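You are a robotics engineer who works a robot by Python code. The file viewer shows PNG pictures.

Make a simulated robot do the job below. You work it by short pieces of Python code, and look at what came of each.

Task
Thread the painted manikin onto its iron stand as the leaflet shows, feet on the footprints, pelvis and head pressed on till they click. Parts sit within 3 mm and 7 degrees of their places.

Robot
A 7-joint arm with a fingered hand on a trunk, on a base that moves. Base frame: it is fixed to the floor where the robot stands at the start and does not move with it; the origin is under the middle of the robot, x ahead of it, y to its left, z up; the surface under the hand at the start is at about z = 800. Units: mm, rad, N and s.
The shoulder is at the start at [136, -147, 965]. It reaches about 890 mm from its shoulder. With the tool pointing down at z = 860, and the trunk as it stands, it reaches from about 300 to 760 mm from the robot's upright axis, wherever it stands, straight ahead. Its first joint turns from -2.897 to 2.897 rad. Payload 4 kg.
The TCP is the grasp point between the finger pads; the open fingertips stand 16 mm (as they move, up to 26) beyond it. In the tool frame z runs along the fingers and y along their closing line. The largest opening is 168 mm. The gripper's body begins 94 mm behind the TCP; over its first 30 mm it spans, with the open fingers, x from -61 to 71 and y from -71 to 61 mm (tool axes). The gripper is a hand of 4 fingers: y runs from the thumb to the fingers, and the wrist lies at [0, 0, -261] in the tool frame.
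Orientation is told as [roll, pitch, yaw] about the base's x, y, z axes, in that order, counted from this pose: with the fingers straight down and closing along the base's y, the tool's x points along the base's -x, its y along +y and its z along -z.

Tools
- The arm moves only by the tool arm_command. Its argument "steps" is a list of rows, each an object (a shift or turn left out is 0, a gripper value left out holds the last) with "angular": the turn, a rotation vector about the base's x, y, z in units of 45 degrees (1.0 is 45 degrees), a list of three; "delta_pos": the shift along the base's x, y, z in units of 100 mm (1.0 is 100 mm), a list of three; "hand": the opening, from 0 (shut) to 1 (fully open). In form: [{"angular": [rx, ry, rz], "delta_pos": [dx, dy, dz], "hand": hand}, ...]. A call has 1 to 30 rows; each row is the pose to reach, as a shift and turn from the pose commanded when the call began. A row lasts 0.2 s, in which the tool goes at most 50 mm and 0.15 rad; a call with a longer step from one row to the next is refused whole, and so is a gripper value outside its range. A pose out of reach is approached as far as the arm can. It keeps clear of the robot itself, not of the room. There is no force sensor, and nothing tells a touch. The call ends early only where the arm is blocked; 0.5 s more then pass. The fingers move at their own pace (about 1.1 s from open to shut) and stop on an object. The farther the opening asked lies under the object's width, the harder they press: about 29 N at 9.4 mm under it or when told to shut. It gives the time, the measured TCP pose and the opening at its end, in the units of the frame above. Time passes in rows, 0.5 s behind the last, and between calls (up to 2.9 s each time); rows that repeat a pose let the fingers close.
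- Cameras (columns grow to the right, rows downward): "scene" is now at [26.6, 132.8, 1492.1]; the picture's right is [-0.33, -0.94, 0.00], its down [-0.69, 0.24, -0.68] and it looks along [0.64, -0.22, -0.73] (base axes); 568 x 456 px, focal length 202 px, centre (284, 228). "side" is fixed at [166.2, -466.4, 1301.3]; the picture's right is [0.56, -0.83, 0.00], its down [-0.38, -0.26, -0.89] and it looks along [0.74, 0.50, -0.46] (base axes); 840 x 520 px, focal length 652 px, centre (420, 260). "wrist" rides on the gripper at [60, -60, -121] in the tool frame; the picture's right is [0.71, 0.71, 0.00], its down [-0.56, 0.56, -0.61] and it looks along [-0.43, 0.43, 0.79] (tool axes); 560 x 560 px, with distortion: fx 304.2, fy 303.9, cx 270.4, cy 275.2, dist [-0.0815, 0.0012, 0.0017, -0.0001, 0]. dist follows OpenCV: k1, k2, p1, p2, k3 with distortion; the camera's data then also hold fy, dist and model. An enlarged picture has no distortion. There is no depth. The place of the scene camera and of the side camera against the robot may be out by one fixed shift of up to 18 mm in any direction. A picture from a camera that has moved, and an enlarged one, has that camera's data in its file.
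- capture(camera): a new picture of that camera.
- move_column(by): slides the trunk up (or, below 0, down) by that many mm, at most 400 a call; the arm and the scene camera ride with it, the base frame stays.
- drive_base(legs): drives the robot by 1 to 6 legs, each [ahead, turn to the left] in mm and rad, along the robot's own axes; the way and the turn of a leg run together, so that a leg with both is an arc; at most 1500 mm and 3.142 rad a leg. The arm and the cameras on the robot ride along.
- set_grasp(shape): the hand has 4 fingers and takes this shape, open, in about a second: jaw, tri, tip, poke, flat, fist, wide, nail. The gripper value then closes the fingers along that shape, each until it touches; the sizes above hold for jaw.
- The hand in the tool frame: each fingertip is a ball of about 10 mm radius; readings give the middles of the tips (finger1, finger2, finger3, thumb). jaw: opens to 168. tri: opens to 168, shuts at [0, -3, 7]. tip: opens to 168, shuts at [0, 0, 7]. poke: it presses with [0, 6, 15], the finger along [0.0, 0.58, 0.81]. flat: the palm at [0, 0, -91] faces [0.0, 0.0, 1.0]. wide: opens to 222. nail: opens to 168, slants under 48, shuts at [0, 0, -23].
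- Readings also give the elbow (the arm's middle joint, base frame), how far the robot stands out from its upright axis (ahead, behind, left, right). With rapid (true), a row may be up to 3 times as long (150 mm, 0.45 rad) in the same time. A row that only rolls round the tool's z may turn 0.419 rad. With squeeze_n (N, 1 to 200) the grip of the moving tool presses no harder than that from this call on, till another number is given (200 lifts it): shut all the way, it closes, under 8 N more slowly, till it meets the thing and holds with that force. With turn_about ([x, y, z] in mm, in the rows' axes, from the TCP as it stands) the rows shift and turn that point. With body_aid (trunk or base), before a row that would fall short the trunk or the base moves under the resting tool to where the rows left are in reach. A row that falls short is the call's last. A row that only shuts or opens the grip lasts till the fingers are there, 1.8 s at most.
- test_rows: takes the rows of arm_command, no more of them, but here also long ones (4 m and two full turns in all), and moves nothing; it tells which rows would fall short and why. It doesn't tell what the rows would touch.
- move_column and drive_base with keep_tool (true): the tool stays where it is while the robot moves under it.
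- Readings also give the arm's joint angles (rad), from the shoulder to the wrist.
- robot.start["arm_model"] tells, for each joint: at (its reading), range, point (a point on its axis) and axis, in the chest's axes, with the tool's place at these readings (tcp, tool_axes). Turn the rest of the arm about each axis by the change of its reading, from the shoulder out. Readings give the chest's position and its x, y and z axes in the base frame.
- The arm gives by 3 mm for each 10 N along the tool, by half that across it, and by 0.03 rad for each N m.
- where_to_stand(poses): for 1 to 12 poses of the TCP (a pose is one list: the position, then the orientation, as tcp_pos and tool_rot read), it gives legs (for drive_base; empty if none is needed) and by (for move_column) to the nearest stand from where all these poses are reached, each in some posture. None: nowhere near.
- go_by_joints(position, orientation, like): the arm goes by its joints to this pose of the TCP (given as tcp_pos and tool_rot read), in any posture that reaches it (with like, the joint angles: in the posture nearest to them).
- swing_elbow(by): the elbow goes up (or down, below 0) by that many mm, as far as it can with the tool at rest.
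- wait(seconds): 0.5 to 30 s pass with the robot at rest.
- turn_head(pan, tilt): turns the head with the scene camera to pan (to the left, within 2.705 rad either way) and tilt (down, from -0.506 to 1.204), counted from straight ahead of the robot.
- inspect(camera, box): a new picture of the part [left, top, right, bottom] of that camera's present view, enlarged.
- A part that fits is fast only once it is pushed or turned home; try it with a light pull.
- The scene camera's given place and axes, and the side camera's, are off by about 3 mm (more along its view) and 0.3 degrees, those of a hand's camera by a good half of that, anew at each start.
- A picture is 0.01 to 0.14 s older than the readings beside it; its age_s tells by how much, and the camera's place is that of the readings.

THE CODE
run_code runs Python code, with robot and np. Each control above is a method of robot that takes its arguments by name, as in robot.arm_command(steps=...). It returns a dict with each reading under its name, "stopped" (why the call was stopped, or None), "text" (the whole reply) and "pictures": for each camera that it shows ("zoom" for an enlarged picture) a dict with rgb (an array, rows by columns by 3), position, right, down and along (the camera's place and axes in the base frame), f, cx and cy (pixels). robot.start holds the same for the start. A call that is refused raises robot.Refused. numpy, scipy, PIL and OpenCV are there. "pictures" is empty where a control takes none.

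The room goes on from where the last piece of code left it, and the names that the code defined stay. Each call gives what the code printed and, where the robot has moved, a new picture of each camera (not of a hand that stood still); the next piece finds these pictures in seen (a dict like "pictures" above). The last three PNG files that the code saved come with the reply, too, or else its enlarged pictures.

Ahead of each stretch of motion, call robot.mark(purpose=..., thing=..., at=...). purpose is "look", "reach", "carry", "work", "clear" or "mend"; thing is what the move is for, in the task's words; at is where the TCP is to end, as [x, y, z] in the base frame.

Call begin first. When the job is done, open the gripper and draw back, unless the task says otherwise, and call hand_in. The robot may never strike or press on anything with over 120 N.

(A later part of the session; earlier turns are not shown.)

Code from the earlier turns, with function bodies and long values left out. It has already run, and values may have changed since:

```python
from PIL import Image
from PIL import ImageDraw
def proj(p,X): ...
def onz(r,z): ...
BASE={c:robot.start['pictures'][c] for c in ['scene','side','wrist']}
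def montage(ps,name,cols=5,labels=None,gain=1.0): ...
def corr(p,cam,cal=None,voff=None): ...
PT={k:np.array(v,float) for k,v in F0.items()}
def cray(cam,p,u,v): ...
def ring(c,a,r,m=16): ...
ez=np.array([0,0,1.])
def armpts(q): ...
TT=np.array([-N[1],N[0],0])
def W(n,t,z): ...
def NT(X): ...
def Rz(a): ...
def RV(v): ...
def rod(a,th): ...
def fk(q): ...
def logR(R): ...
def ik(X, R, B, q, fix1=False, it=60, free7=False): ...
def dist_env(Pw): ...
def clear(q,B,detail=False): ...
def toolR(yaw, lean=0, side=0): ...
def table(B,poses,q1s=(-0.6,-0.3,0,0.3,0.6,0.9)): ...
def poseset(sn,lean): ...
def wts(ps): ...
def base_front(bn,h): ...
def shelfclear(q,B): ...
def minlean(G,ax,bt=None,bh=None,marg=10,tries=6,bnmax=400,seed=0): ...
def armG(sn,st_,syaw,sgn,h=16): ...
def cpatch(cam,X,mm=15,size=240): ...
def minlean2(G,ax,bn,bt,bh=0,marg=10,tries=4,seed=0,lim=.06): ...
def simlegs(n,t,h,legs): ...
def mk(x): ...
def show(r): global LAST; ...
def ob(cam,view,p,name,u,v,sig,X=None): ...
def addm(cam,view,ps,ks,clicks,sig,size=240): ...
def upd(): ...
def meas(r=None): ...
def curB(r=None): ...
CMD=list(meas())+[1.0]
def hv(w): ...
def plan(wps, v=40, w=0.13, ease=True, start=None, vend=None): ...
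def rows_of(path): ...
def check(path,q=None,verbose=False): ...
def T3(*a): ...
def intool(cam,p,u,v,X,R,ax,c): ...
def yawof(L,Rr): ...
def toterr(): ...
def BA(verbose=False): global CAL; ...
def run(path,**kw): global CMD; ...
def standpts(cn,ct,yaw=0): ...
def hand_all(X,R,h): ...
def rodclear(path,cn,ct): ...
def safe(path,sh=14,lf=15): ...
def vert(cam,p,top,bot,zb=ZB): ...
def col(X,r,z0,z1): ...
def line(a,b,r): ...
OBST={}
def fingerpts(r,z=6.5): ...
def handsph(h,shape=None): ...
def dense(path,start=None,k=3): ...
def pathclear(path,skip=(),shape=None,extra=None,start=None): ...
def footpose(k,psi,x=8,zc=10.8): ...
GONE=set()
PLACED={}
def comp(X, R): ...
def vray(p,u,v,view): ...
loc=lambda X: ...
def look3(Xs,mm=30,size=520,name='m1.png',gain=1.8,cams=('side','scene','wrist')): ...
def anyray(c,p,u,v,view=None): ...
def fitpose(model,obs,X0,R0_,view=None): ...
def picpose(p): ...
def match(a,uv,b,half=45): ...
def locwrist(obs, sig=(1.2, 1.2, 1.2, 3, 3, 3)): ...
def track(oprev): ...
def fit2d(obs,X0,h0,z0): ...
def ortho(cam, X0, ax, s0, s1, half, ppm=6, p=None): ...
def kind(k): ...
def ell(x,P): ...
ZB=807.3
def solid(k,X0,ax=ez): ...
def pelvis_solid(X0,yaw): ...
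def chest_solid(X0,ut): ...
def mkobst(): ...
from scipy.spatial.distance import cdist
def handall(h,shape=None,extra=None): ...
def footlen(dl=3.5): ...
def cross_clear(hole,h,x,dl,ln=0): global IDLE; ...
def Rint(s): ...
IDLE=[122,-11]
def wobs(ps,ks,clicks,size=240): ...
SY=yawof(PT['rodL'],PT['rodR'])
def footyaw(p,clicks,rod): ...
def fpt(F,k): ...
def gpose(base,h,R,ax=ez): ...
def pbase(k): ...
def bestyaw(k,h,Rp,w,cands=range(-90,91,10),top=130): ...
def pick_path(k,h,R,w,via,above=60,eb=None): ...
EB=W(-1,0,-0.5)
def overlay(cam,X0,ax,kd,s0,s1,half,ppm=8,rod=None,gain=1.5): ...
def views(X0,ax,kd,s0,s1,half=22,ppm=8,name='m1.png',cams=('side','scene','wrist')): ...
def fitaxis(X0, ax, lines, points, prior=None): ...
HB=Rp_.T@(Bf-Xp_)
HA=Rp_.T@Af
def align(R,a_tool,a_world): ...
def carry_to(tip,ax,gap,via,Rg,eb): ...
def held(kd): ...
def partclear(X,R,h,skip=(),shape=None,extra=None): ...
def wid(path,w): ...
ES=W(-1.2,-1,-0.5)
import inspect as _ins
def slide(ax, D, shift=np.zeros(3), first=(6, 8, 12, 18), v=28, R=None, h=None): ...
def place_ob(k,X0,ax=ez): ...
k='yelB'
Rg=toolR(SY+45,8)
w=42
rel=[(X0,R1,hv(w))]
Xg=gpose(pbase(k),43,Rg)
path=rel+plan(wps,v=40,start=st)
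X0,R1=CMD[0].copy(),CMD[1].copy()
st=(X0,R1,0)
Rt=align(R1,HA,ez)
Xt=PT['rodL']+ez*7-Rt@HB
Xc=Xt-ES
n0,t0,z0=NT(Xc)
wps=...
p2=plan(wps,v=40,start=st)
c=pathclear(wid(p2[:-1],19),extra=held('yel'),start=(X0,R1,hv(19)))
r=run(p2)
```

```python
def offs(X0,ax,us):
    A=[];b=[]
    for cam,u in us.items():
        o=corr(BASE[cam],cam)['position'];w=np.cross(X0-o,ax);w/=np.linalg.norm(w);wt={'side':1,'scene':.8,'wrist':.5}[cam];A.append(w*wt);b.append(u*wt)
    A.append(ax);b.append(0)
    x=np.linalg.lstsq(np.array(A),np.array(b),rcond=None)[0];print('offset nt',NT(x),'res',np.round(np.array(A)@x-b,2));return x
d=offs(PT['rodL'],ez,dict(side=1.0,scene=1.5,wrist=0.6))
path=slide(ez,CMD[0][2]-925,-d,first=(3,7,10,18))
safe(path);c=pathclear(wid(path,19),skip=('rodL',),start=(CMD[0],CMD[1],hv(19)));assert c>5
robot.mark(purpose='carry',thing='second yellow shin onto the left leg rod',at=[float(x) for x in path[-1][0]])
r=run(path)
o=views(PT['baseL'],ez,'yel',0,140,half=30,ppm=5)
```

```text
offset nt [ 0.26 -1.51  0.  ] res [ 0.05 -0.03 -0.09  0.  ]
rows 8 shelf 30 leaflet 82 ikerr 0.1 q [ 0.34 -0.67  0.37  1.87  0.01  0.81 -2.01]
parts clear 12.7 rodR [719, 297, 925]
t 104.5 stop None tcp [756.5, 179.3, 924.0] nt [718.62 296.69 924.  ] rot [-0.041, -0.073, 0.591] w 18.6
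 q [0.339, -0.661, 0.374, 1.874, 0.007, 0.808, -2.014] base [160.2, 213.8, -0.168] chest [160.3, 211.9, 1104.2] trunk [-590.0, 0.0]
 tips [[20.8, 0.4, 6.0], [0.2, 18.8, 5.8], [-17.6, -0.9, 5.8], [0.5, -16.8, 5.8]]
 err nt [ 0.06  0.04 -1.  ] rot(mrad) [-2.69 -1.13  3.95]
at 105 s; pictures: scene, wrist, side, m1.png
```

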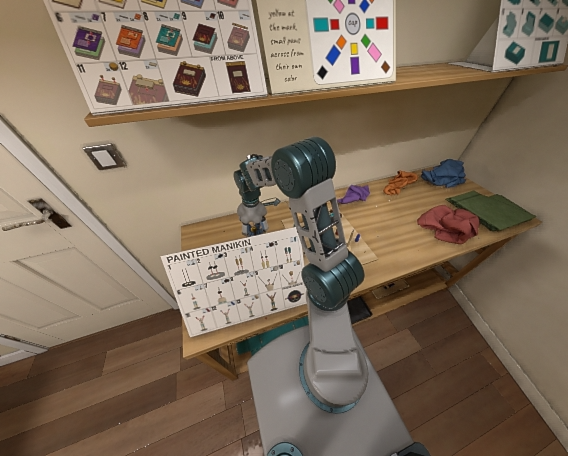

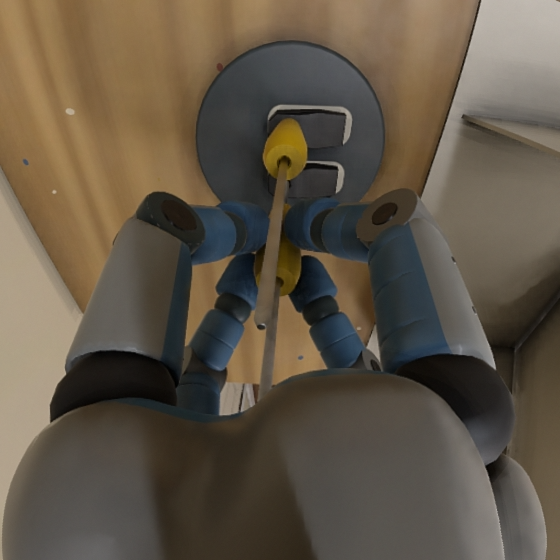

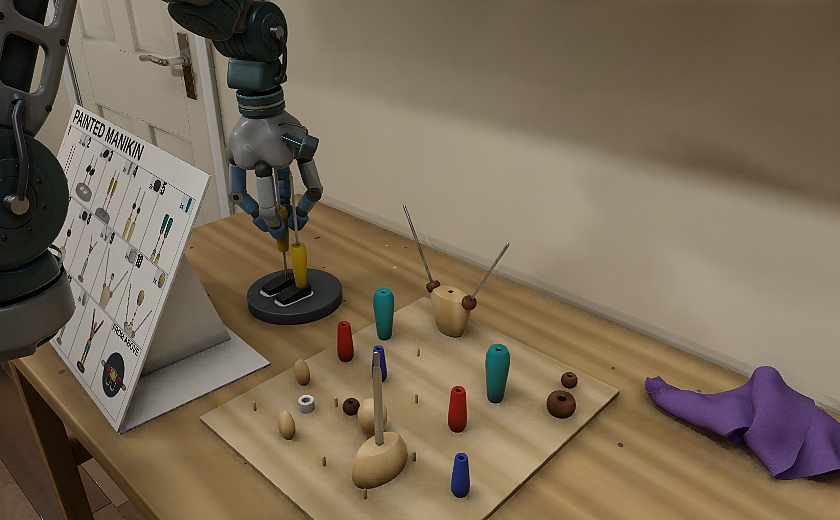

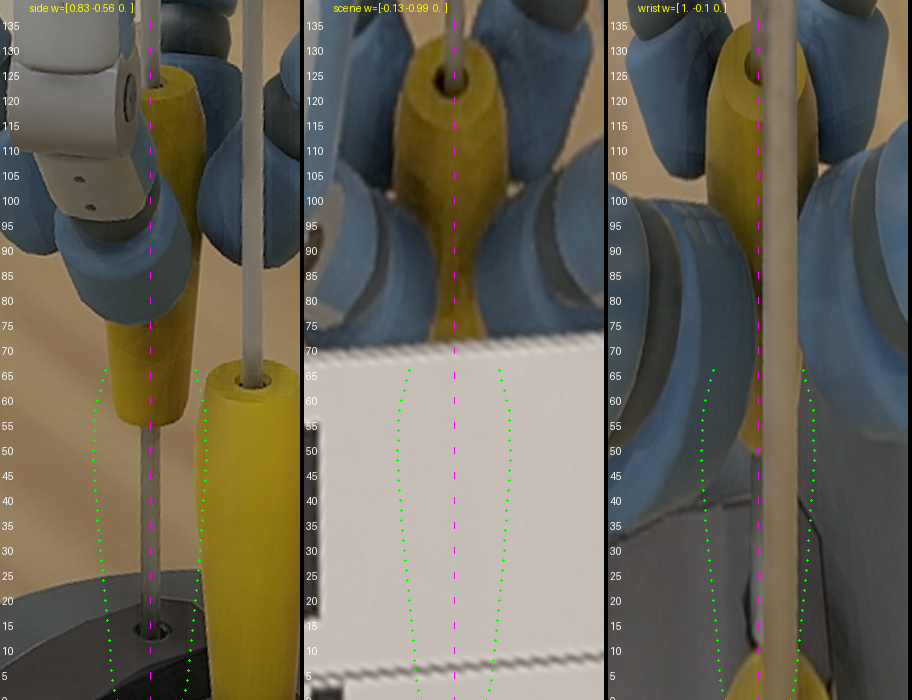

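```python
place_ob('yelB',PT['baseL']+ez*14)
for w in (30,36):
    print('w',w)
    for o_ in bestyaw('kneeA',12.5,toolR(SY+45,0),w,cands=range(-100,20,5)): print(o_)
for o_ in bestyaw('kneeB',12.5,toolR(SY+45,0),34,cands=range(-120,20,10)): print(o_)
```

```text
w 30
(-100, (1.4, 'head'), np.float64(0.0), 81, np.float64(-1.14))
(-95, (2.2, 'head'), np.float64(0.0), 82, np.float64(-1.22))
(-90, (-0.3, 'head'), np.float64(0.0), 83, np.float64(-1.3))
(-85, (-3.0, 'head'), np.float64(0.0), 83, np.float64(-1.38))
(-80, (-5.9, 'head'), np.float64(0.0), 84, np.float64(-1.46))
(-75, (-8.7, 'head'), np.float64(0.0), 84, np.float64(-1.54))
(-70, (-11.1, 'head'), np.float64(0.0), 85, np.float64(-1.62))
(-65, (-12.8, 'head'), np.float64(0.0), 85, np.float64(-1.71))
(-60, (-15.2, 'head'), np.float64(0.0), 86, np.float64(-1.79))
(-55, (-14.6, 'head'), np.float64(0.0), 86, np.float64(-1.87))
(-50, (-13.2, 'head'), np.float64(0.0), 87, np.float64(-1.95))
(-45, (-15.2, 'head'), np.float64(0.0), 88, np.float64(-2.03))
(-40, (-14.1, 'head'), np.float64(0.0), 88, np.float64(-2.11))
(-35, (-11.5, 'head'), np.float64(0.0), 89, np.float64(-2.19))
(-30, (-9.5, 'head'), np.float64(0.0), 90, np.float64(-2.27))
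(-25, (-13.7, 'pelvis'), np.float64(0.0), 91, np.float64(-2.35))
(-20, (-14.6, 'pelvis'), np.float64(0.0), 92, np.float64(-2.43))
(-15, (-9.1, 'pelvis'), np.float64(0.0), 93, np.float64(-2.51))
(-10, (-1.7, 'pelvis'), np.float64(0.0), 94, np.float64(-2.59))
(-5, (2.2, 'head'), np.float64(0.0), 96, np.float64(-2.67))
(0, (-0.3, 'head'), np.float64(0.1), 97, np.float64(-2.75))
(5, (-3.0, 'head'), np.float64(0.0), 98, np.float64(-2.83))
(10, (-5.9, 'head'), np.float64(0.0), 100, np.float64(-2.91))
(15, (-8.7, 'head'), np.float64(0.0), 105, np.float64(-2.97))
w 36
(-100, (0.8, 'head'), np.float64(0.0), 81, np.float64(-1.14))
(-95, (1.2, 'neck'), np.float64(0.0), 82, np.float64(-1.22))
(-90, (-0.8, 'head'), np.float64(0.0), 83, np.float64(-1.3))
(-85, (-3.6, 'head'), np.float64(0.0), 83, np.float64(-1.38))
(-80, (-6.2, 'head'), np.float64(0.0), 84, np.float64(-1.46))
(-75, (-9.3, 'head'), np.float64(0.0), 84, np.float64(-1.54))
(-70, (-12.4, 'head'), np.float64(0.0), 85, np.float64(-1.62))
(-65, (-14.9, 'head'), np.float64(0.0), 85, np.float64(-1.71))
(-60, (-14.1, 'head'), np.float64(0.0), 86, np.float64(-1.79))
(-55, (-14.4, 'head'), np.float64(0.0), 86, np.float64(-1.87))
(-50, (-12.7, 'head'), np.float64(0.0), 87, np.float64(-1.95))
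(-45, (-14.7, 'head'), np.float64(0.0), 88, np.float64(-2.03))
(-40, (-14.3, 'head'), np.float64(0.0), 88, np.float64(-2.11))
(-35, (-13.6, 'head'), np.float64(0.0), 89, np.float64(-2.19))
(-30, (-10.9, 'head'), np.float64(0.0), 90, np.float64(-2.27))
(-25, (-13.7, 'pelvis'), np.float64(0.0), 91, np.float64(-2.35))
(-20, (-14.6, 'pelvis'), np.float64(0.0), 92, np.float64(-2.43))
(-15, (-9.1, 'pelvis'), np.float64(0.0), 93, np.float64(-2.51))
(-10, (-1.7, 'pelvis'), np.float64(0.0), 94, np.float64(-2.59))
(-5, (1.2, 'neck'), np.float64(0.0), 96, np.float64(-2.67))
(0, (-0.8, 'head'), np.float64(0.1), 97, np.float64(-2.75))
(5, (-3.6, 'head'), np.float64(0.0), 98, np.float64(-2.83))
(10, (-6.2, 'head'), np.float64(0.0), 100, np.float64(-2.91))
(15, (-9.3, 'head'), np.float64(0.0), 105, np.float64(-2.97))
(-120, (-4.8, 'waist'), np.float64(7.2), 78, np.float64(-0.76))
(-110, (-5.6, 'waist'), np.float64(7.2), 78, np.float64(-0.93))
(-100, (-3.8, 'waist'), np.float64(7.2), 78, np.float64(-1.1))
(-90, (-1.4, 'waist'), np.float64(7.2), 78, np.float64(-1.28))
(-80, (2.8, 'waist'), np.float64(7.2), 78, np.float64(-1.45))
(-70, (7.8, 'waist'), np.float64(7.2), 78, np.float64(-1.63))
(-60, (6.0, 'waist'), np.float64(7.2), 78, np.float64(-1.8))
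(-50, (1.4, 'waist'), np.float64(7.2), 78, np.float64(-1.98))
(-40, (-2.1, 'waist'), np.float64(7.2), 78, np.float64(-2.15))
(-30, (-4.8, 'waist'), np.float64(7.1), 84, np.float64(-2.33))
(-20, (-5.6, 'waist'), np.float64(7.1), 84, np.float64(-2.5))
(-10, (-3.8, 'waist'), np.float64(7.1), 84, np.float64(-2.68))
(0, (-1.4, 'waist'), np.float64(7.2), 78, np.float64(-2.85))
(10, (2.8, 'waist'), np.float64(7.1), 82, np.float64(-2.97))
at 105 s; pictures: none, as the robot has not moved
```

```python
def allclear(X,R,h,skip=(),shape=None):
    S=handall(h,shape);Pw=S[:,:3]@R.T+X;o={}
    for k,v in OBST.items():
        if k in skip or np.linalg.norm(v[0,:2]-X[:2])>330: continue
        D=(cdist(Pw,v[:,:3])-S[:,3:4]-v[None,:,3]);d=D.min()
        if d<14: o[k]=(round(float(d),1),int(D.min(1).argmin()))
    return o
for side in (0,3,6):
  for dp in (-9,-7,-5,-3,-97):
    R=toolR(SY+45+dp,0,side);X=gpose(pbase('kneeA'),13,R)
    print(side,dp,allclear(X,R,hv(32),('kneeA',)),min(partclear(X+ez*dz,R,hv(32),('kneeA',)) for dz in range(0,130,7)))
for lean in (0,3,5,8):
  for dp in (-70,-66):
    R=toolR(SY+45+dp,lean,0);X=gpose(pbase('kneeB'),13,R)
    q,e=ik(X,R,curB(),np.array([.4,.1,.8,1.4,0,.9,-1.5]))
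    print(lean,dp,allclear(X,R,hv(32),('kneeB',)),round(e,1),q)
```

```text
0 -9 {'blueL': (6.5, 35), 'neck': (3.2, 26), 'head': (1.7, 54), 'pelvis': (0.0, 105)} (0.0, 'pelvis')
0 -7 {'blueL': (7.9, 35), 'neck': (3.1, 26), 'head': (2.7, 54), 'pelvis': (3.2, 105)} (2.7, 'head')
0 -5 {'blueL': (9.4, 35), 'neck': (3.0, 26), 'head': (2.1, 12), 'pelvis': (6.3, 105)} (2.1, 'head')
0 -3 {'blueL': (11.0, 35), 'neck': (3.0, 26), 'head': (1.1, 12), 'pelvis': (9.5, 105)} (1.1, 'head')
0 -97 {'blueL': (7.9, 21), 'neck': (3.1, 12), 'head': (2.7, 40)} (2.7, 'head')
3 -9 {'blueL': (6.7, 35), 'neck': (2.3, 26), 'head': (2.2, 54), 'pelvis': (2.2, 105)} (2.2, 'pelvis')
3 -7 {'blueL': (8.2, 35), 'neck': (2.2, 26), 'head': (3.2, 54), 'pelvis': (4.9, 105)} (2.2, 'neck')
3 -5 {'blueL': (9.8, 35), 'neck': (2.1, 26), 'head': (2.7, 12), 'pelvis': (7.8, 105)} (2.1, 'neck')
3 -3 {'blueL': (11.4, 35), 'neck': (2.1, 26), 'head': (1.6, 12), 'pelvis': (10.8, 105)} (1.6, 'head')
3 -97 {'blueL': (8.2, 21), 'neck': (2.2, 12), 'head': (3.2, 40)} (2.2, 'neck')
6 -9 {'blueL': (7.2, 35), 'neck': (1.5, 26), 'head': (2.8, 54), 'pelvis': (6.7, 105)} (1.5, 'neck')
6 -7 {'blueL': (8.7, 35), 'neck': (1.3, 26), 'head': (3.8, 54), 'pelvis': (9.0, 105)} (1.3, 'neck')
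6 -5 {'blueL': (10.4, 35), 'neck': (1.2, 26), 'head': (3.3, 12), 'pelvis': (11.4, 105)} (1.2, 'neck')
6 -3 {'blueL': (12.0, 35), 'neck': (1.2, 26), 'head': (2.3, 12)} (1.2, 'neck')
6 -97 {'blueL': (8.7, 21), 'neck': (1.3, 12), 'head': (3.8, 40)} (1.3, 'neck')
0 -70 {'tealR': (9.2, 5), 'waist': (8.0, 54)} 7.2 [ 0.52 -0.    1.53  0.13 -0.    1.48 -1.63]
0 -66 {'tealR': (10.1, 5), 'waist': (9.4, 12)} 7.2 [ 0.52 -0.    1.53  0.13 -0.    1.48 -1.7 ]
3 -70 {'tealR': (6.7, 5), 'waist': (7.4, 54)} 0.1 [ 0.51  0.04  1.33  0.52 -0.09  1.25 -1.57]
3 -66 {'tealR': (7.9, 5), 'waist': (8.8, 12)} 0.1 [ 0.51  0.04  1.33  0.52 -0.09  1.25 -1.64]
5 -70 {'tealR': (5.3, 5), 'waist': (7.1, 54)} 0.1 [ 0.5   0.06  1.24  0.68 -0.11  1.14 -1.57]
5 -66 {'tealR': (6.7, 5), 'waist': (8.4, 12)} 0.1 [ 0.51  0.05  1.24  0.68 -0.11  1.14 -1.63]
8 -70 {'tealR': (3.4, 5), 'waist': (6.5, 54)} 0.0 [ 0.5   0.08  1.16  0.85 -0.15  1.01 -1.56]
8 -66 {'tealR': (5.1, 5), 'waist': (8.0, 12)} 0.0 [ 0.51  0.07  1.16  0.85 -0.15  1.01 -1.63]
at 105 s; pictures: none, as the robot has not moved
```

```python
def leave(w,zclear=1030,dt=-8):
    X0=CMD[0].copy();R1=CMD[1].copy();n0,t0,z0=NT(X0)
    st=(X0,R1,hv(w));wps=[]
    if zclear-z0>60: wps.append((W(n0,t0,zclear-45),R1,hv(w)))
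    wps.append((W(n0-1,t0+dt,zclear),R1,hv(w)))
    return st,wps
k='kneeA';Rg=toolR(SY+45-5,0,2);w=32
Xg=gpose(pbase(k),13,Rg);Xc=Xg-EB
st,wps=leave(40,1032,-5)
wps+=[(W(695,200,1045),Rg,hv(38)),(W(640,75,1000),Rg,hv(w)),(Xc+ez*95+W(2,2,0),Rg,hv(w)),(Xc+ez*42,Rg,hv(w))]
p2=plan(wps,v=40,start=st)
print([np.round(NT(p[0])).tolist() for p in p2])
safe(p2);c=pathclear(p2,skip=(k,'yelBp'),start=st);assert c>5
robot.mark(purpose='clear',thing='second yellow shin',at=[float(x) for x in wps[1][0]])
r=run([st])
robot.mark(purpose='reach',thing='small brown knee bead',at=[float(x) for x in Xg])
r=run(p2)
ks=['kneeA','head','neck','blueL','redR','handL','handR','tealR','blueR']
ps=[cpatch('wrist',PT[k],12,240) for k in ks];montage(ps,'m1.png',5,ks,gain=1.5)
look3(PT['baseR']+ez*60+TT*19,70,420,'m2.png',cams=('side',))
```

```text
[[719.0, 297.0, 945.0], [719.0, 297.0, 985.0], [718.0, 294.0, 1025.0], [711.0, 262.0, 1041.0], [701.0, 223.0, 1044.0], [690.0, 185.0, 1044.0], [676.0, 148.0, 1036.0], [660.0, 114.0, 1022.0], [644.0, 82.0, 1005.0], [627.0, 54.0, 983.0], [611.0, 31.0, 954.0], [602.0, 20.0, 918.0], [601.0, 18.0, 886.0], [601.0, 18.0, 872.0]]
rows 14 shelf 42 leaflet 54 ikerr 0.0 q [ 0.81 -0.55  0.32  2.19  0.04  0.62 -2.52]
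parts clear 12.2 rodR [718, 295, 1011]
t 105.8 stop None tcp [756.2, 180.0, 923.6] nt [718.21 297.33 923.6 ] rot [-0.041, -0.075, 0.591] w 41.1
 q [0.339, -0.661, 0.374, 1.874, 0.005, 0.808, -2.012] base [160.2, 213.8, -0.168] chest [160.4, 212.1, 1104.2] trunk [-590.0, 0.0]
 tips [[30.1, 0.3, 6.3], [0.6, 29.4, 7.0], [-29.8, 0.0, 6.9], [-0.2, -30.2, 6.7]]
 err nt [-0.35  0.68 -1.4 ] rot(mrad) [-1.33 -2.59  3.94]
t 109.0 stop None tcp [592.2, -77.1, 871.6] nt [596.94  17.53 871.6 ] rot [-0.021, 0.023, 0.499] w 30.8
 q [0.845, -0.602, 0.333, 2.185, 0.038, 0.62, -2.508] base [160.2, 213.8, -0.168] chest [160.8, 213.5, 1106.9] trunk [-590.0, 0.0]
 tips [[26.1, 0.8, 7.1], [0.6, 24.9, 6.7], [-26.4, -0.1, 6.7], [0.2, -25.1, 7.5]]
 err nt [-3.8  -0.79 -0.19] rot(mrad) [ 4.23  5.34 -0.57]
at 109 s; pictures: scene, wrist, side, m1.png, m2.png
```

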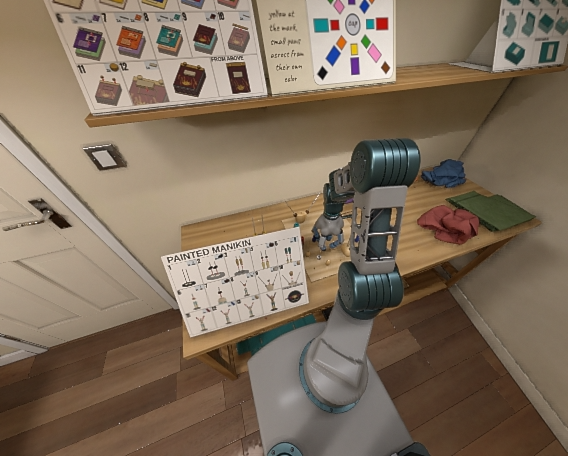

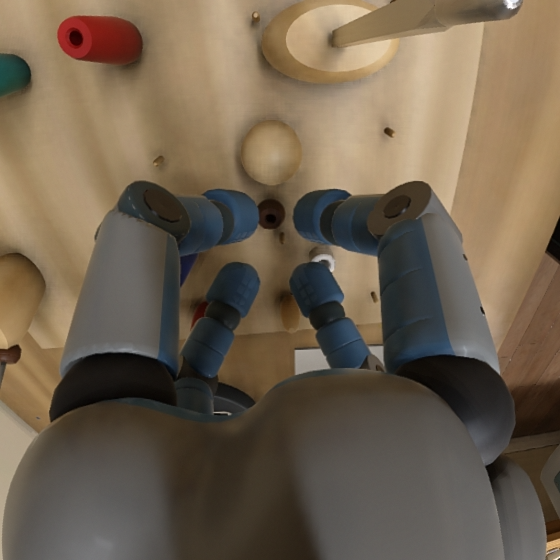

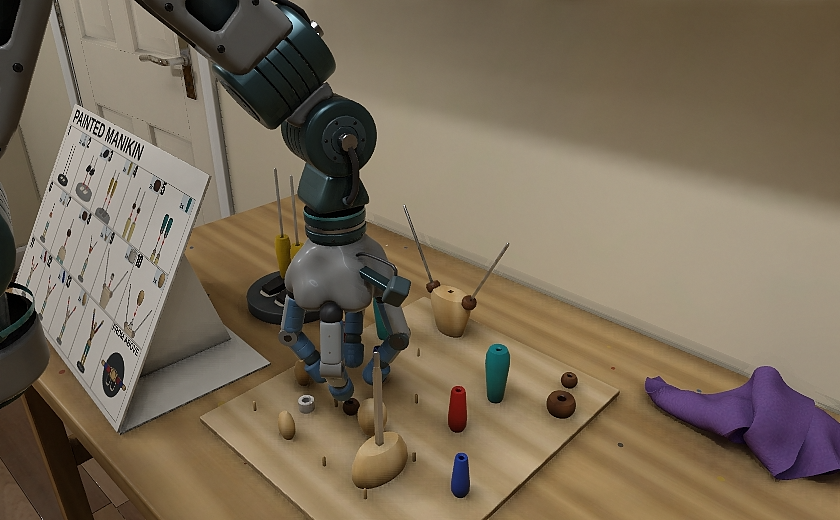

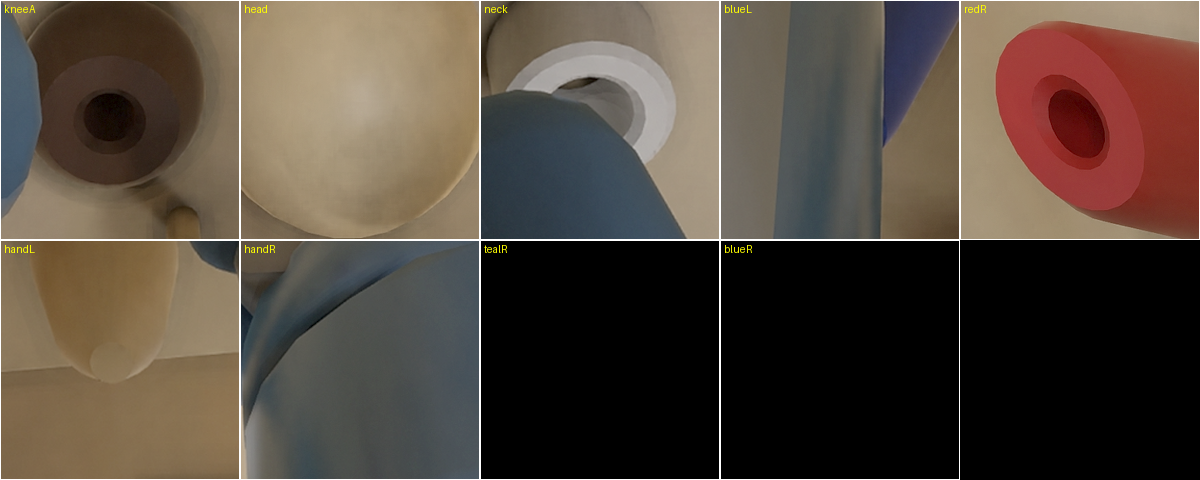

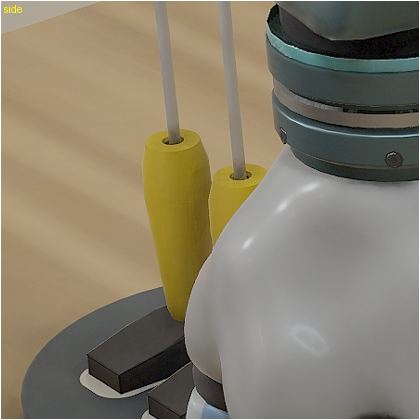

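```python
Xw,Rw,x,e=locwrist(wobs(ps,ks,dict(kneeA=(110,117),redR=(1071,120),handL=(110,361))))
print(NT(Xw),NT(Xw-CMD[0]),np.round(x,1),e)
pp=cpatch('wrist',W(594,37,812),20,400);Image.fromarray(pp['rgb']).save('m1.png')
ps2=cpatch('side',W(594,37,812),20,400);Image.fromarray(ps2['rgb']).save('m2.png')
```

```text
[596.87  17.   871.21] [-3.87 -1.32 -0.59] [-0.9  0.4  0.1 -0.6  0.1 -0.1] [0.82 0.3  0.62]
at 109 s; pictures: m1.png, m2.png
```

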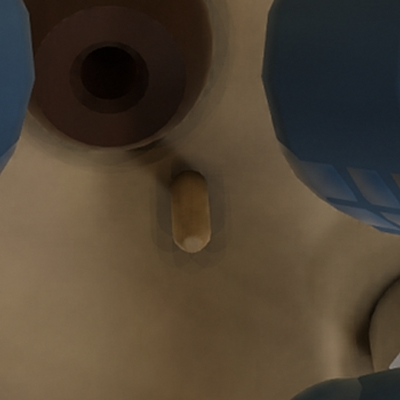

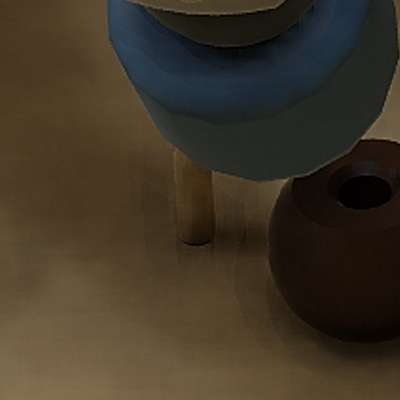

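```python
o_,d_=cray('wrist',pp,191,243);print(NT(onz((o_,d_),ZB+10)))
o_,d_=cray('side',ps2,196,238);print(NT(onz((o_,d_),ZB)))
print(IDLE);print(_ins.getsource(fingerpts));print(np.round(fingerpts(26),1));print(np.round(fingerpts(*IDLE),1))
pegs={'pegA':W(594.2,37.3,ZB),'pegB':W(526.3,99.5,ZB),'pegC':W(526,-24.5,ZB),'pegD':W(525.5,-86,ZB),'pegE':W(729.8,37,ZB),'pegF':W(661.5,-24.5,ZB),'pegG':W(593,-86,ZB)}
im=Image.fromarray(BASE['side']['rgb']).resize((1680,1040),Image.LANCZOS);dr=ImageDraw.Draw(im)
for k_,v in pegs.items():
    u=proj(corr(BASE['side'],'side'),v[None])[0]*2;dr.ellipse([u[0]-3,u[1]-3,u[0]+3,u[1]+3],outline='lime');dr.text((u[0]+5,u[1]),k_,fill='lime')
im.crop((380,560,1280,1040)).save('m1.png')
```

```text
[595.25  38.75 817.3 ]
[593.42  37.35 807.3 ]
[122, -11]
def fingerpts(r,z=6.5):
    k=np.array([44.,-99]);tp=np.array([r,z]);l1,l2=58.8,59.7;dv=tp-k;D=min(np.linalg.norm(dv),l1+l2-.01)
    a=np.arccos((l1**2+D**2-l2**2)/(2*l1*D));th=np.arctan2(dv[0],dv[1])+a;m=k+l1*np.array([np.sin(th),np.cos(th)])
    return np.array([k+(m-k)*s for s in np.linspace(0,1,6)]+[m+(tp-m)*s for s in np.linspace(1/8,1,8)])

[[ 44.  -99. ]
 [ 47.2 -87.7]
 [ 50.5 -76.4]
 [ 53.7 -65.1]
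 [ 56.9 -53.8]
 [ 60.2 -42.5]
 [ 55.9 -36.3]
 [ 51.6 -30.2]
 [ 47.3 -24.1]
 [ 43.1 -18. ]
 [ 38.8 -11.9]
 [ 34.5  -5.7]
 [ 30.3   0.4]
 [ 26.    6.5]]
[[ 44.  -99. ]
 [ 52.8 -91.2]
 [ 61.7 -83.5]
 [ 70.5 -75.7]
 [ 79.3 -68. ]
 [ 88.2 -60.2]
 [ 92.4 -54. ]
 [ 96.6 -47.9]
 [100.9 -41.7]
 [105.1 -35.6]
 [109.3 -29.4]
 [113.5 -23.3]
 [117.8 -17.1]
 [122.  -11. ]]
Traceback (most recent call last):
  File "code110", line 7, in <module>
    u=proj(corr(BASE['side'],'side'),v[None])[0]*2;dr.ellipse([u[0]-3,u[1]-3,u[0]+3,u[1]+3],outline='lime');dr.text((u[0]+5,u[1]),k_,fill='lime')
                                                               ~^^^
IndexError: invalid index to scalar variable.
at 109 s; pictures: none, as the robot has not moved
```

```python
pegs['pegA']=W(593.8,37.5,ZB)
for k_,v in pegs.items(): PLACED[k_]=line(v+ez*2,v+ez*8.2,1.9)
mkobst()
loc={k_:v for k_,v in OBST.items() if np.linalg.norm(v[0,:2]-PT['kneeA'][:2])<170}
allob=np.vstack([v for k_,v in loc.items() if k_!='kneeA']);own=np.concatenate([[k_]*len(v) for k_,v in loc.items() if k_!='kneeA'])
def cl1(X,R,w,shape=None,ob=None):
    S=handall(hv(w),shape);Pw=S[:,:3]@R.T+X;ob_=allob if ob is None else ob
    D=cdist(Pw,ob_[:,:3])-S[:,3:4]-ob_[None,:,3];i=D.min(0).argmin();return D.min(),(own[i] if ob is None else '')
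res=[]
for dp in list(range(-20,21,4))+list(range(-110,-69,4)):
  for dn in range(-2,13,2):
    for dt in range(-6,7,2):
      for w in (28,34,40):
        R=toolR(SY+45+dp,0,0);X=gpose(pbase('kneeA'),13,R)+W(dn,dt,0)
        b=cl1(X,R,w,None,OBST['kneeA'])[0]
        if b<0: continue
        a=cl1(X,R,w);a2=cl1(X,R,18);res.append((round(min(a[0],a2[0]),1),dp,dn,dt,w,round(b,1),round(a[0],1),a[1],round(a2[0],1),a2[1]))
res.sort(reverse=True)
for x in res[:10]: print(x)
res=[]
for yaw in range(-180,180,4):
    R=toolR(yaw,0,0);X=gpose(pbase('kneeA'),13,R);IDLE[:]=[122,-11]
    a=cl1(X,R,32,'tip');IDLE[:]=[97,-2];a2=cl1(X,R,18,'tip');IDLE[:]=[122,-11]
    res.append((round(min(a[0],a2[0]),1),yaw,round(a[0],1),a[1],round(a2[0],1),a2[1]))
res.sort(reverse=True)
for x in res[:10]: print(x)
```

```text
(np.float64(0.4), -4, -2, -4, 40, np.float64(6.2), np.float64(0.4), np.str_('head'), np.float64(0.4), np.str_('head'))
(np.float64(0.4), -94, -2, -4, 40, np.float64(6.2), np.float64(0.4), np.str_('head'), np.float64(0.4), np.str_('head'))
(np.float64(-0.1), 8, -2, 4, 28, np.float64(0.6), np.float64(-0.1), np.str_('head'), np.float64(0.1), np.str_('pegA'))
(np.float64(-0.1), -4, -2, -4, 34, np.float64(3.3), np.float64(-0.1), np.str_('head'), np.float64(0.4), np.str_('head'))
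(np.float64(-0.1), -82, -2, 4, 28, np.float64(0.6), np.float64(-0.1), np.str_('head'), np.float64(0.1), np.str_('pegA'))
(np.float64(-0.1), -94, -2, -4, 34, np.float64(3.3), np.float64(-0.1), np.str_('head'), np.float64(0.4), np.str_('head'))
(np.float64(-0.3), 4, -2, 2, 34, np.float64(4.3), np.float64(0.0), np.str_('head'), np.float64(-0.3), np.str_('pegA'))
(np.float64(-0.3), 4, -2, 2, 28, np.float64(1.5), np.float64(0.5), np.str_('head'), np.float64(-0.3), np.str_('pegA'))
(np.float64(-0.3), -86, -2, 2, 34, np.float64(4.3), np.float64(0.0), np.str_('head'), np.float64(-0.3), np.str_('pegA'))
(np.float64(-0.3), -86, -2, 2, 28, np.float64(1.5), np.float64(0.5), np.str_('head'), np.float64(-0.3), np.str_('pegA'))
(np.float64(-0.2), 100, np.float64(-0.2), np.str_('blueL'), np.float64(4.1), np.str_('blueL'))
(np.float64(-0.2), 96, np.float64(-0.2), np.str_('blueL'), np.float64(3.9), np.str_('handL'))
(np.float64(-0.2), -80, np.float64(-0.2), np.str_('blueL'), np.float64(4.1), np.str_('blueL'))
(np.float64(-0.2), -84, np.float64(-0.2), np.str_('blueL'), np.float64(3.9), np.str_('handL'))
(np.float64(-0.5), 92, np.float64(0.8), np.str_('blueL'), np.float64(-0.5), np.str_('handL'))
(np.float64(-0.5), -88, np.float64(0.8), np.str_('blueL'), np.float64(-0.5), np.str_('handL'))
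(np.float64(-0.6), 124, np.float64(-0.6), np.str_('head'), np.float64(0.8), np.str_('head'))
(np.float64(-0.6), -56, np.float64(-0.6), np.str_('head'), np.float64(0.8), np.str_('head'))
(np.float64(-2.2), 120, np.float64(-2.2), np.str_('redR'), np.float64(2.6), np.str_('head'))
(np.float64(-2.2), -60, np.float64(-2.2), np.str_('redR'), np.float64(2.6), np.str_('head'))
at 109 s; pictures: none, as the robot has not moved
```

```python
res=[]
for dp in range(-8,15,2):
  for dn in range(-10,-1,1):
    for dt in range(-4,4,1):
      for w in (32,35,38):
        R=toolR(SY+45+dp,0,0);X=gpose(pbase('kneeA'),12.7,R)+W(dn,dt,0)
        b=cl1(X,R,w,None,OBST['kneeA'])[0]
        if b<0.8: continue
        a=cl1(X,R,w);a2=cl1(X,R,18);res.append((round(float(min(a[0],a2[0])),1),dp,dn,dt,w,round(float(b),1),round(float(a[0]),1),str(a[1]),round(float(a2[0]),1),str(a2[1])))
res.sort(reverse=True)
for x in res[:14]: print(x)
_,dp,dn,dt,w=res[0][:5]
R=toolR(SY+45+dp,0,0);X=gpose(pbase('kneeA'),12.7,R)+W(dn,dt,0)
print(allclear(X,R,hv(w)),allclear(X,R,hv(18)))
```

```text
(1.8, 2, -7, -1, 32, 1.0, 1.9, 'neck', 1.8, 'head')
(1.8, 0, -5, -1, 32, 2.1, 1.8, 'head', 1.9, 'pegA')
(1.6, 4, -7, 0, 32, 1.7, 1.6, 'neck', 1.6, 'pegA')
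(1.6, 0, -6, -1, 32, 1.5, 1.7, 'head', 1.6, 'head')
(1.5, 2, -5, 0, 32, 2.9, 1.5, 'head', 2.1, 'pegA')
(1.5, 2, -6, -1, 32, 1.6, 1.5, 'head', 2.3, 'head')
(1.4, 4, -7, -1, 35, 2.6, 1.4, 'head', 2.0, 'head')
(1.3, 2, -6, 0, 32, 2.3, 1.3, 'neck', 2.9, 'pegA')
(1.3, 0, -5, 0, 32, 2.8, 1.3, 'neck', 1.5, 'pegA')
(1.3, 0, -5, -2, 35, 2.9, 1.3, 'head', 1.5, 'head')
(1.3, -2, -5, -1, 32, 2.1, 1.3, 'head', 1.3, 'pegA')
(1.2, 4, -5, 1, 32, 2.0, 1.2, 'head', 2.3, 'pegA')
(1.2, 4, -7, -1, 32, 1.2, 1.2, 'head', 2.0, 'head')
(1.2, 4, -7, -2, 38, 3.2, 1.2, 'head', 1.2, 'head')
{'kneeA': (1.0, 41), 'neck': (1.9, 26), 'head': (1.9, 54), 'pelvis': (10.7, 105), 'pegA': (5.5, 41)} {'kneeA': (-5.1, 41), 'neck': (7.1, 26), 'head': (1.8, 54), 'pelvis': (10.7, 105), 'pegA': (2.6, 41)}
at 109 s; pictures: none, as the robot has not moved
```

```python
Rg=toolR(SY+45+1.5,0,0);Xg=gpose(pbase('kneeA'),12.5,Rg)+W(-5.8,-0.7,0)
eb=W(-3,-1,-0.6)
p2=plan([(Xg-eb+ez*12,Rg,hv(33))],v=14)
print([np.round(NT(p[0])).tolist() for p in p2]);safe(p2);pathclear(p2)
robot.mark(purpose='reach',thing='small brown knee bead',at=[float(x) for x in Xg])
r=run(p2)
ks=['kneeA','redR','handL','tealR','pegA']
PT['pegA']=pegs['pegA']+ez*10
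ps=[cpatch('wrist',PT[k],12,240) for k in ks];montage(ps,'m1.png',5,ks,gain=1.5)
print(NT(Xg))
```

```text
[[600.0, 18.0, 866.0], [599.0, 18.0, 855.0], [597.0, 18.0, 845.0], [597.0, 18.0, 841.0]]
rows 4 shelf 212 leaflet 107 ikerr 0.2 q [ 0.87 -0.61  0.43  2.17 -0.    0.54 -2.62]
parts clear 2.7 head [597, 18, 841]
t 110.1 stop None tcp [590.8, -76.9, 840.2] nt [595.53  17.51 840.2 ] rot [0.002, -0.002, 0.611] w 31.9
 q [0.873, -0.604, 0.435, 2.175, -0.002, 0.538, -2.621] base [160.2, 213.8, -0.168] chest [160.8, 213.5, 1106.9] trunk [-590.0, 0.0]
 tips [[26.1, 0.8, 7.1], [-0.3, 25.6, 7.0], [-26.4, -0.1, 6.7], [0.0, -25.6, 7.5]]
 err nt [-1.42 -0.8  -1.2 ] rot(mrad) [ 2.83 -0.04 -2.16]
[593.94  17.31 828.8 ]
at 110 s; pictures: scene, wrist, side, m1.png
```

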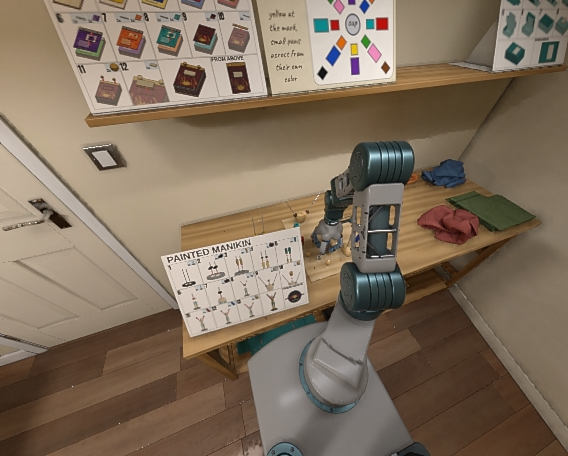

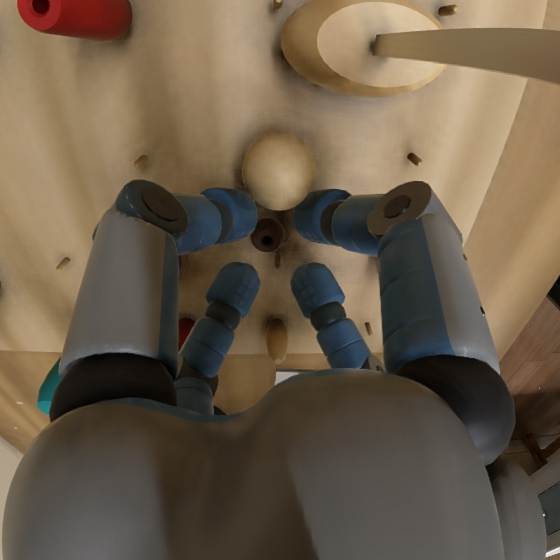

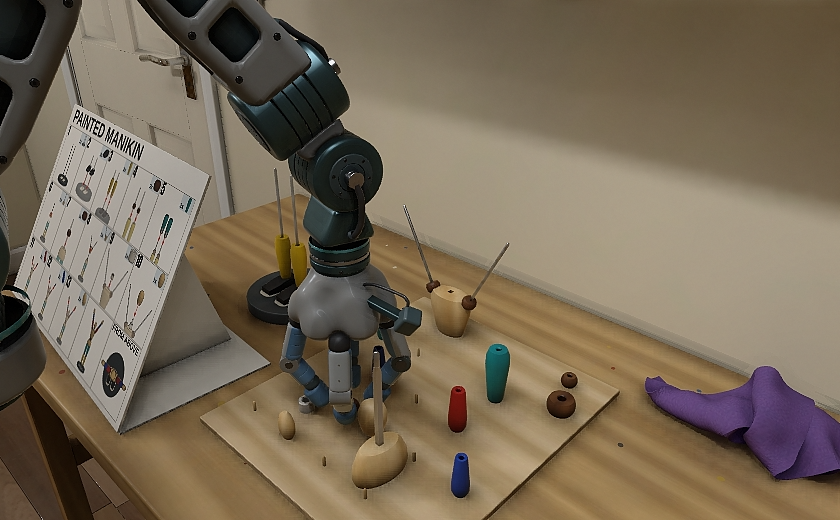

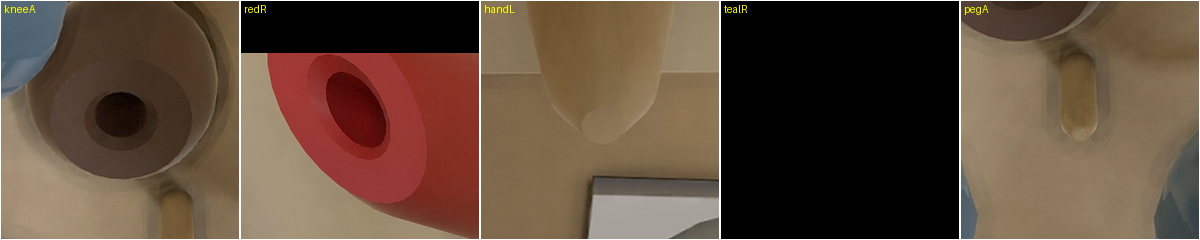

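```python
Xw,Rw,x,e=locwrist(wobs(ps,ks,dict(kneeA=(121,116),redR=(349,108),handL=(602,125),pegA=(1080,133))))
print(NT(Xw),NT(Xw-CMD[0]),np.round(x,1),e)
d=Xg-Xw;print(NT(d))
assert np.linalg.norm(d[:2])<3
Xc=CMD[0]+d
p2=[(CMD[0]+d*[1,1,.55],Rg,hv(33)),(Xc,Rg,hv(33))]
r=run(p2)
look3(PT['kneeA']-ez*4,32,500)
```

```text
[595.39  16.73 840.74] [-1.55 -1.58 -0.66] [ 0.2  0.5 -1.3 -0.4  0.2  0.5] [2.63 0.3  1.1  3.96]
[ -1.45   0.58 -11.94]
t 110.9 stop None tcp [590.2, -76.2, 830.6] nt [594.82  18.1  830.6 ] rot [0.002, -0.002, 0.611] w 31.9
 q [0.873, -0.604, 0.463, 2.178, -0.002, 0.504, -2.621] base [160.2, 213.8, -0.168] chest [160.9, 213.4, 1106.9] trunk [-590.0, 0.0]
 tips [[26.1, 0.8, 7.1], [-0.3, 25.6, 7.0], [-26.4, -0.1, 6.7], [0.0, -25.6, 7.5]]
 err nt [-0.67 -0.78  1.14] rot(mrad) [ 2.83 -0.04 -2.16]
at 111 s; pictures: scene, wrist, side, m1.png
```

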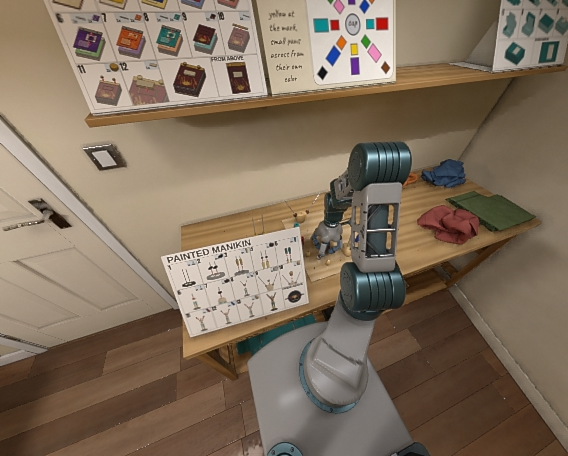

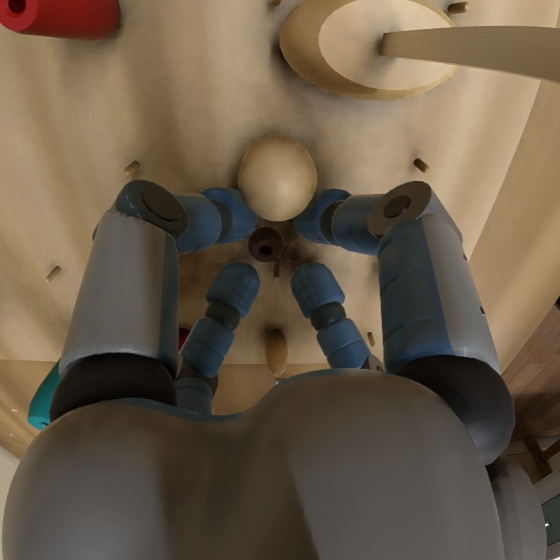

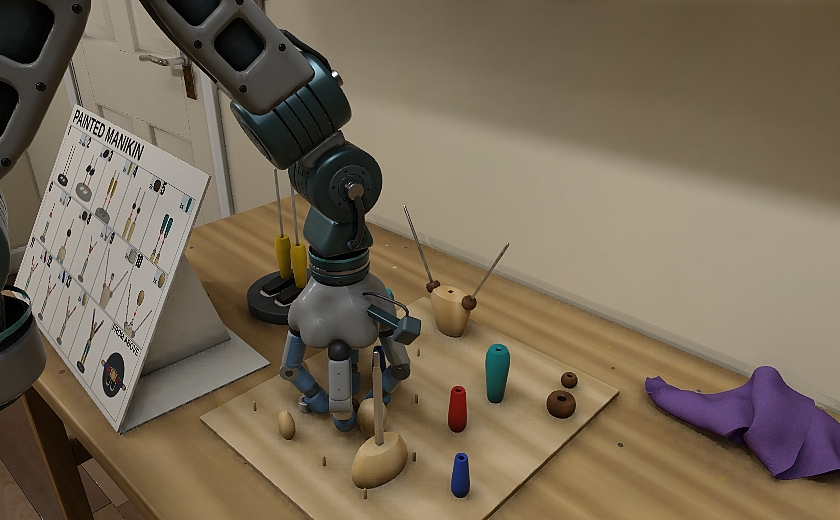

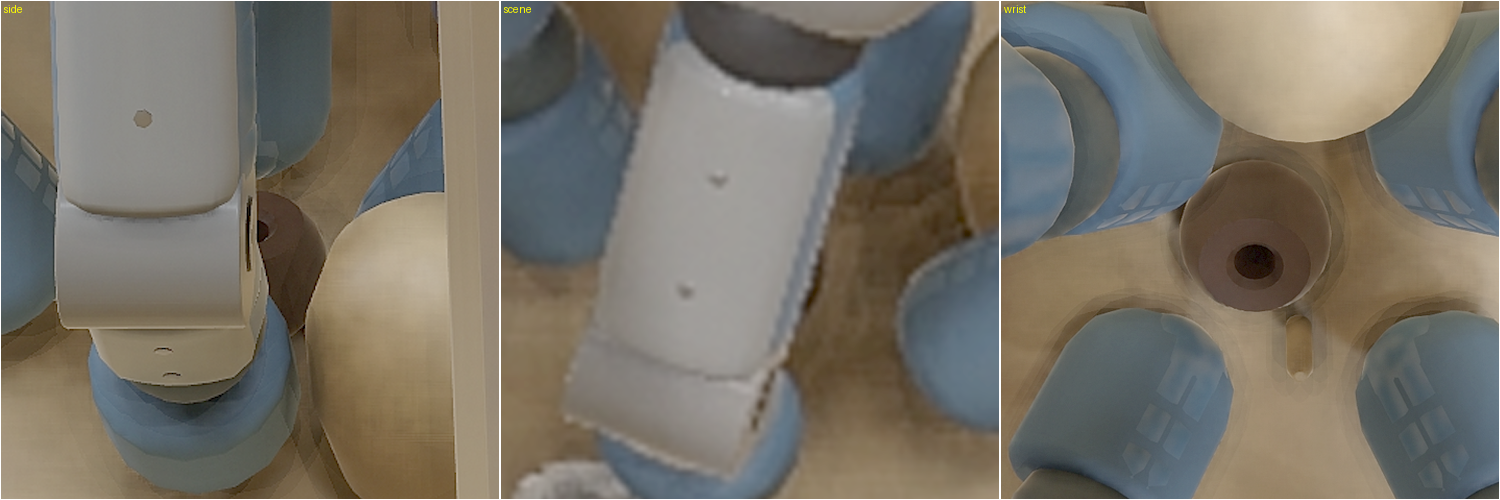

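```python
Xc=CMD[0]-ez*2
r=run([(Xc,Rg,hv(33)),(Xc,Rg,0)],squeeze_n=6)
look3(Xg-ez*12,28,500)
```

```text
t 112.3 stop None tcp [590.5, -77.0, 828.5] nt [595.25  17.36 828.5 ] rot [0.002, -0.002, 0.611] w 10.6
 q [0.873, -0.604, 0.469, 2.178, -0.002, 0.497, -2.621] base [160.2, 213.8, -0.168] chest [160.7, 213.5, 1106.9] trunk [-590.0, 0.0]
 tips [[14.5, 0.1, 5.8], [-0.7, 17.3, 8.6], [-16.7, -0.5, 7.0], [-0.3, -15.3, 6.7]]
 err nt [-0.25 -1.52  1.04] rot(mrad) [ 2.83 -0.04 -2.16]
at 112 s; pictures: scene, wrist, side, m1.png
```

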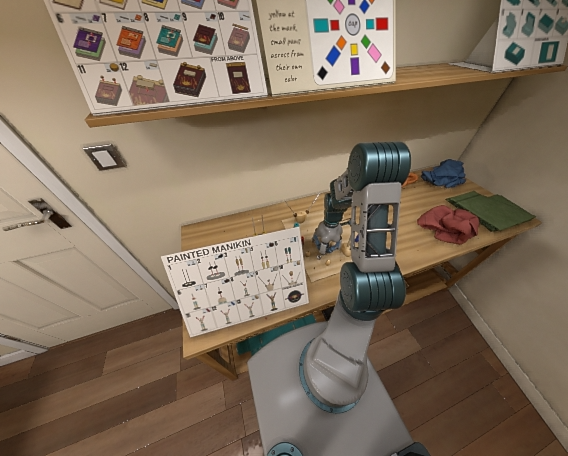

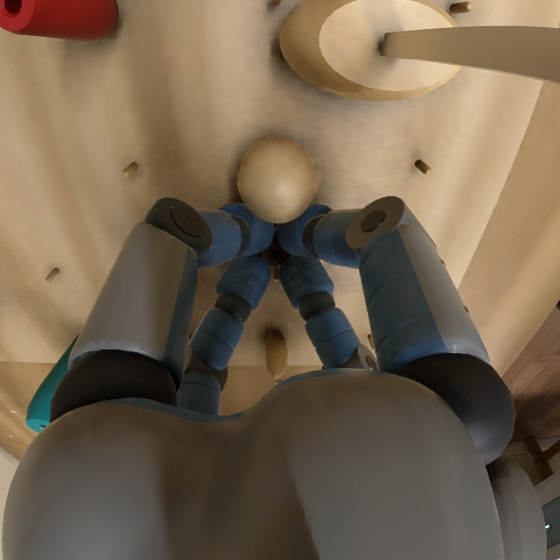

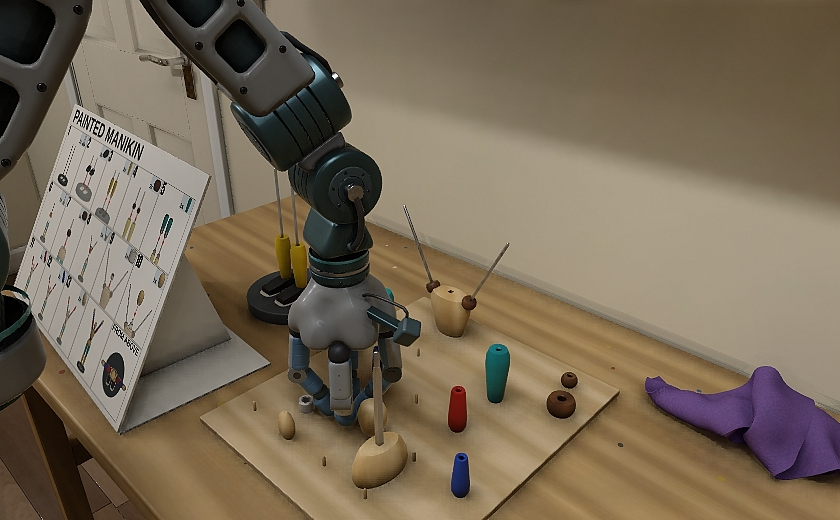

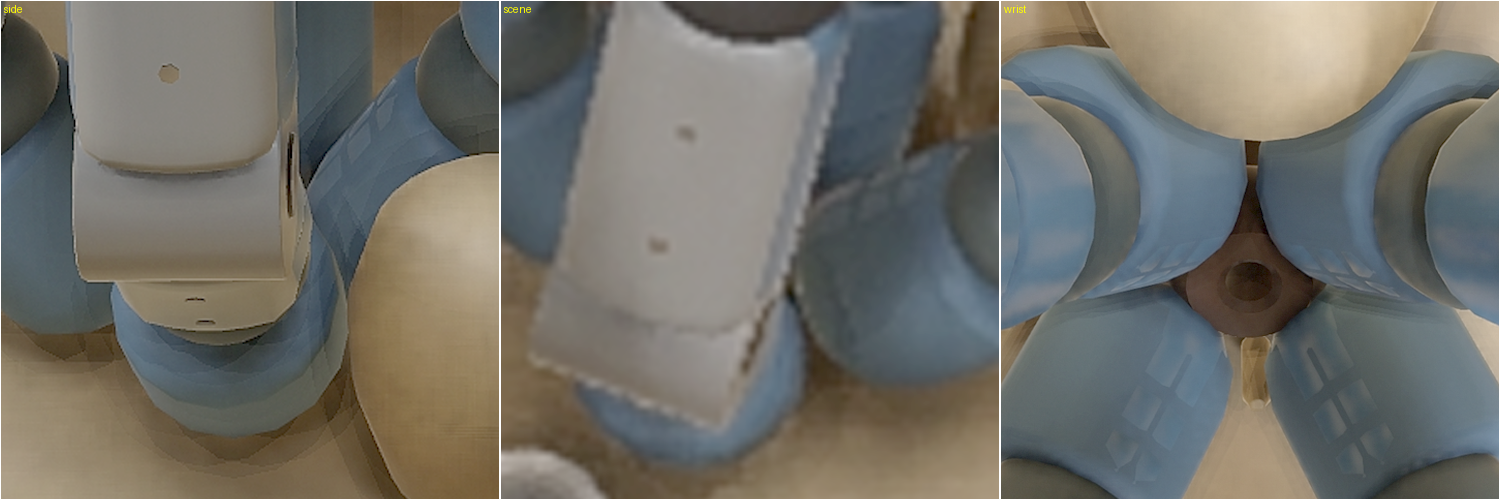

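```python
robot.mark(purpose='carry',thing='small brown knee bead',at=[float(x) for x in PT['rodR']+ez*27])
X0=CMD[0].copy()
r=run([(X0+ez*z,Rg,0) for z in (4,12,24,38)])
Xp_,Rp_=picpose(BASE['wrist'])
o=views(Xp_-ez*21.2,ez,'knee',-15,30,half=22,ppm=10)
```

```text
t 113.6 stop None tcp [587.9, -76.7, 865.2] nt [592.63  17.25 865.2 ] rot [0.002, -0.002, 0.611] w 10.3
 q [0.874, -0.607, 0.349, 2.187, -0.002, 0.609, -2.62] base [160.2, 213.8, -0.168] chest [160.9, 213.4, 1106.9] trunk [-590.0, 0.0]
 tips [[14.5, 0.1, 5.8], [0.6, 17.5, 6.6], [-16.7, -0.5, 7.0], [-0.3, -15.3, 6.7]]
 err nt [-2.87 -1.64 -0.26] rot(mrad) [ 2.83 -0.04 -2.16]
at 114 s; pictures: scene, wrist, side, m1.png
```

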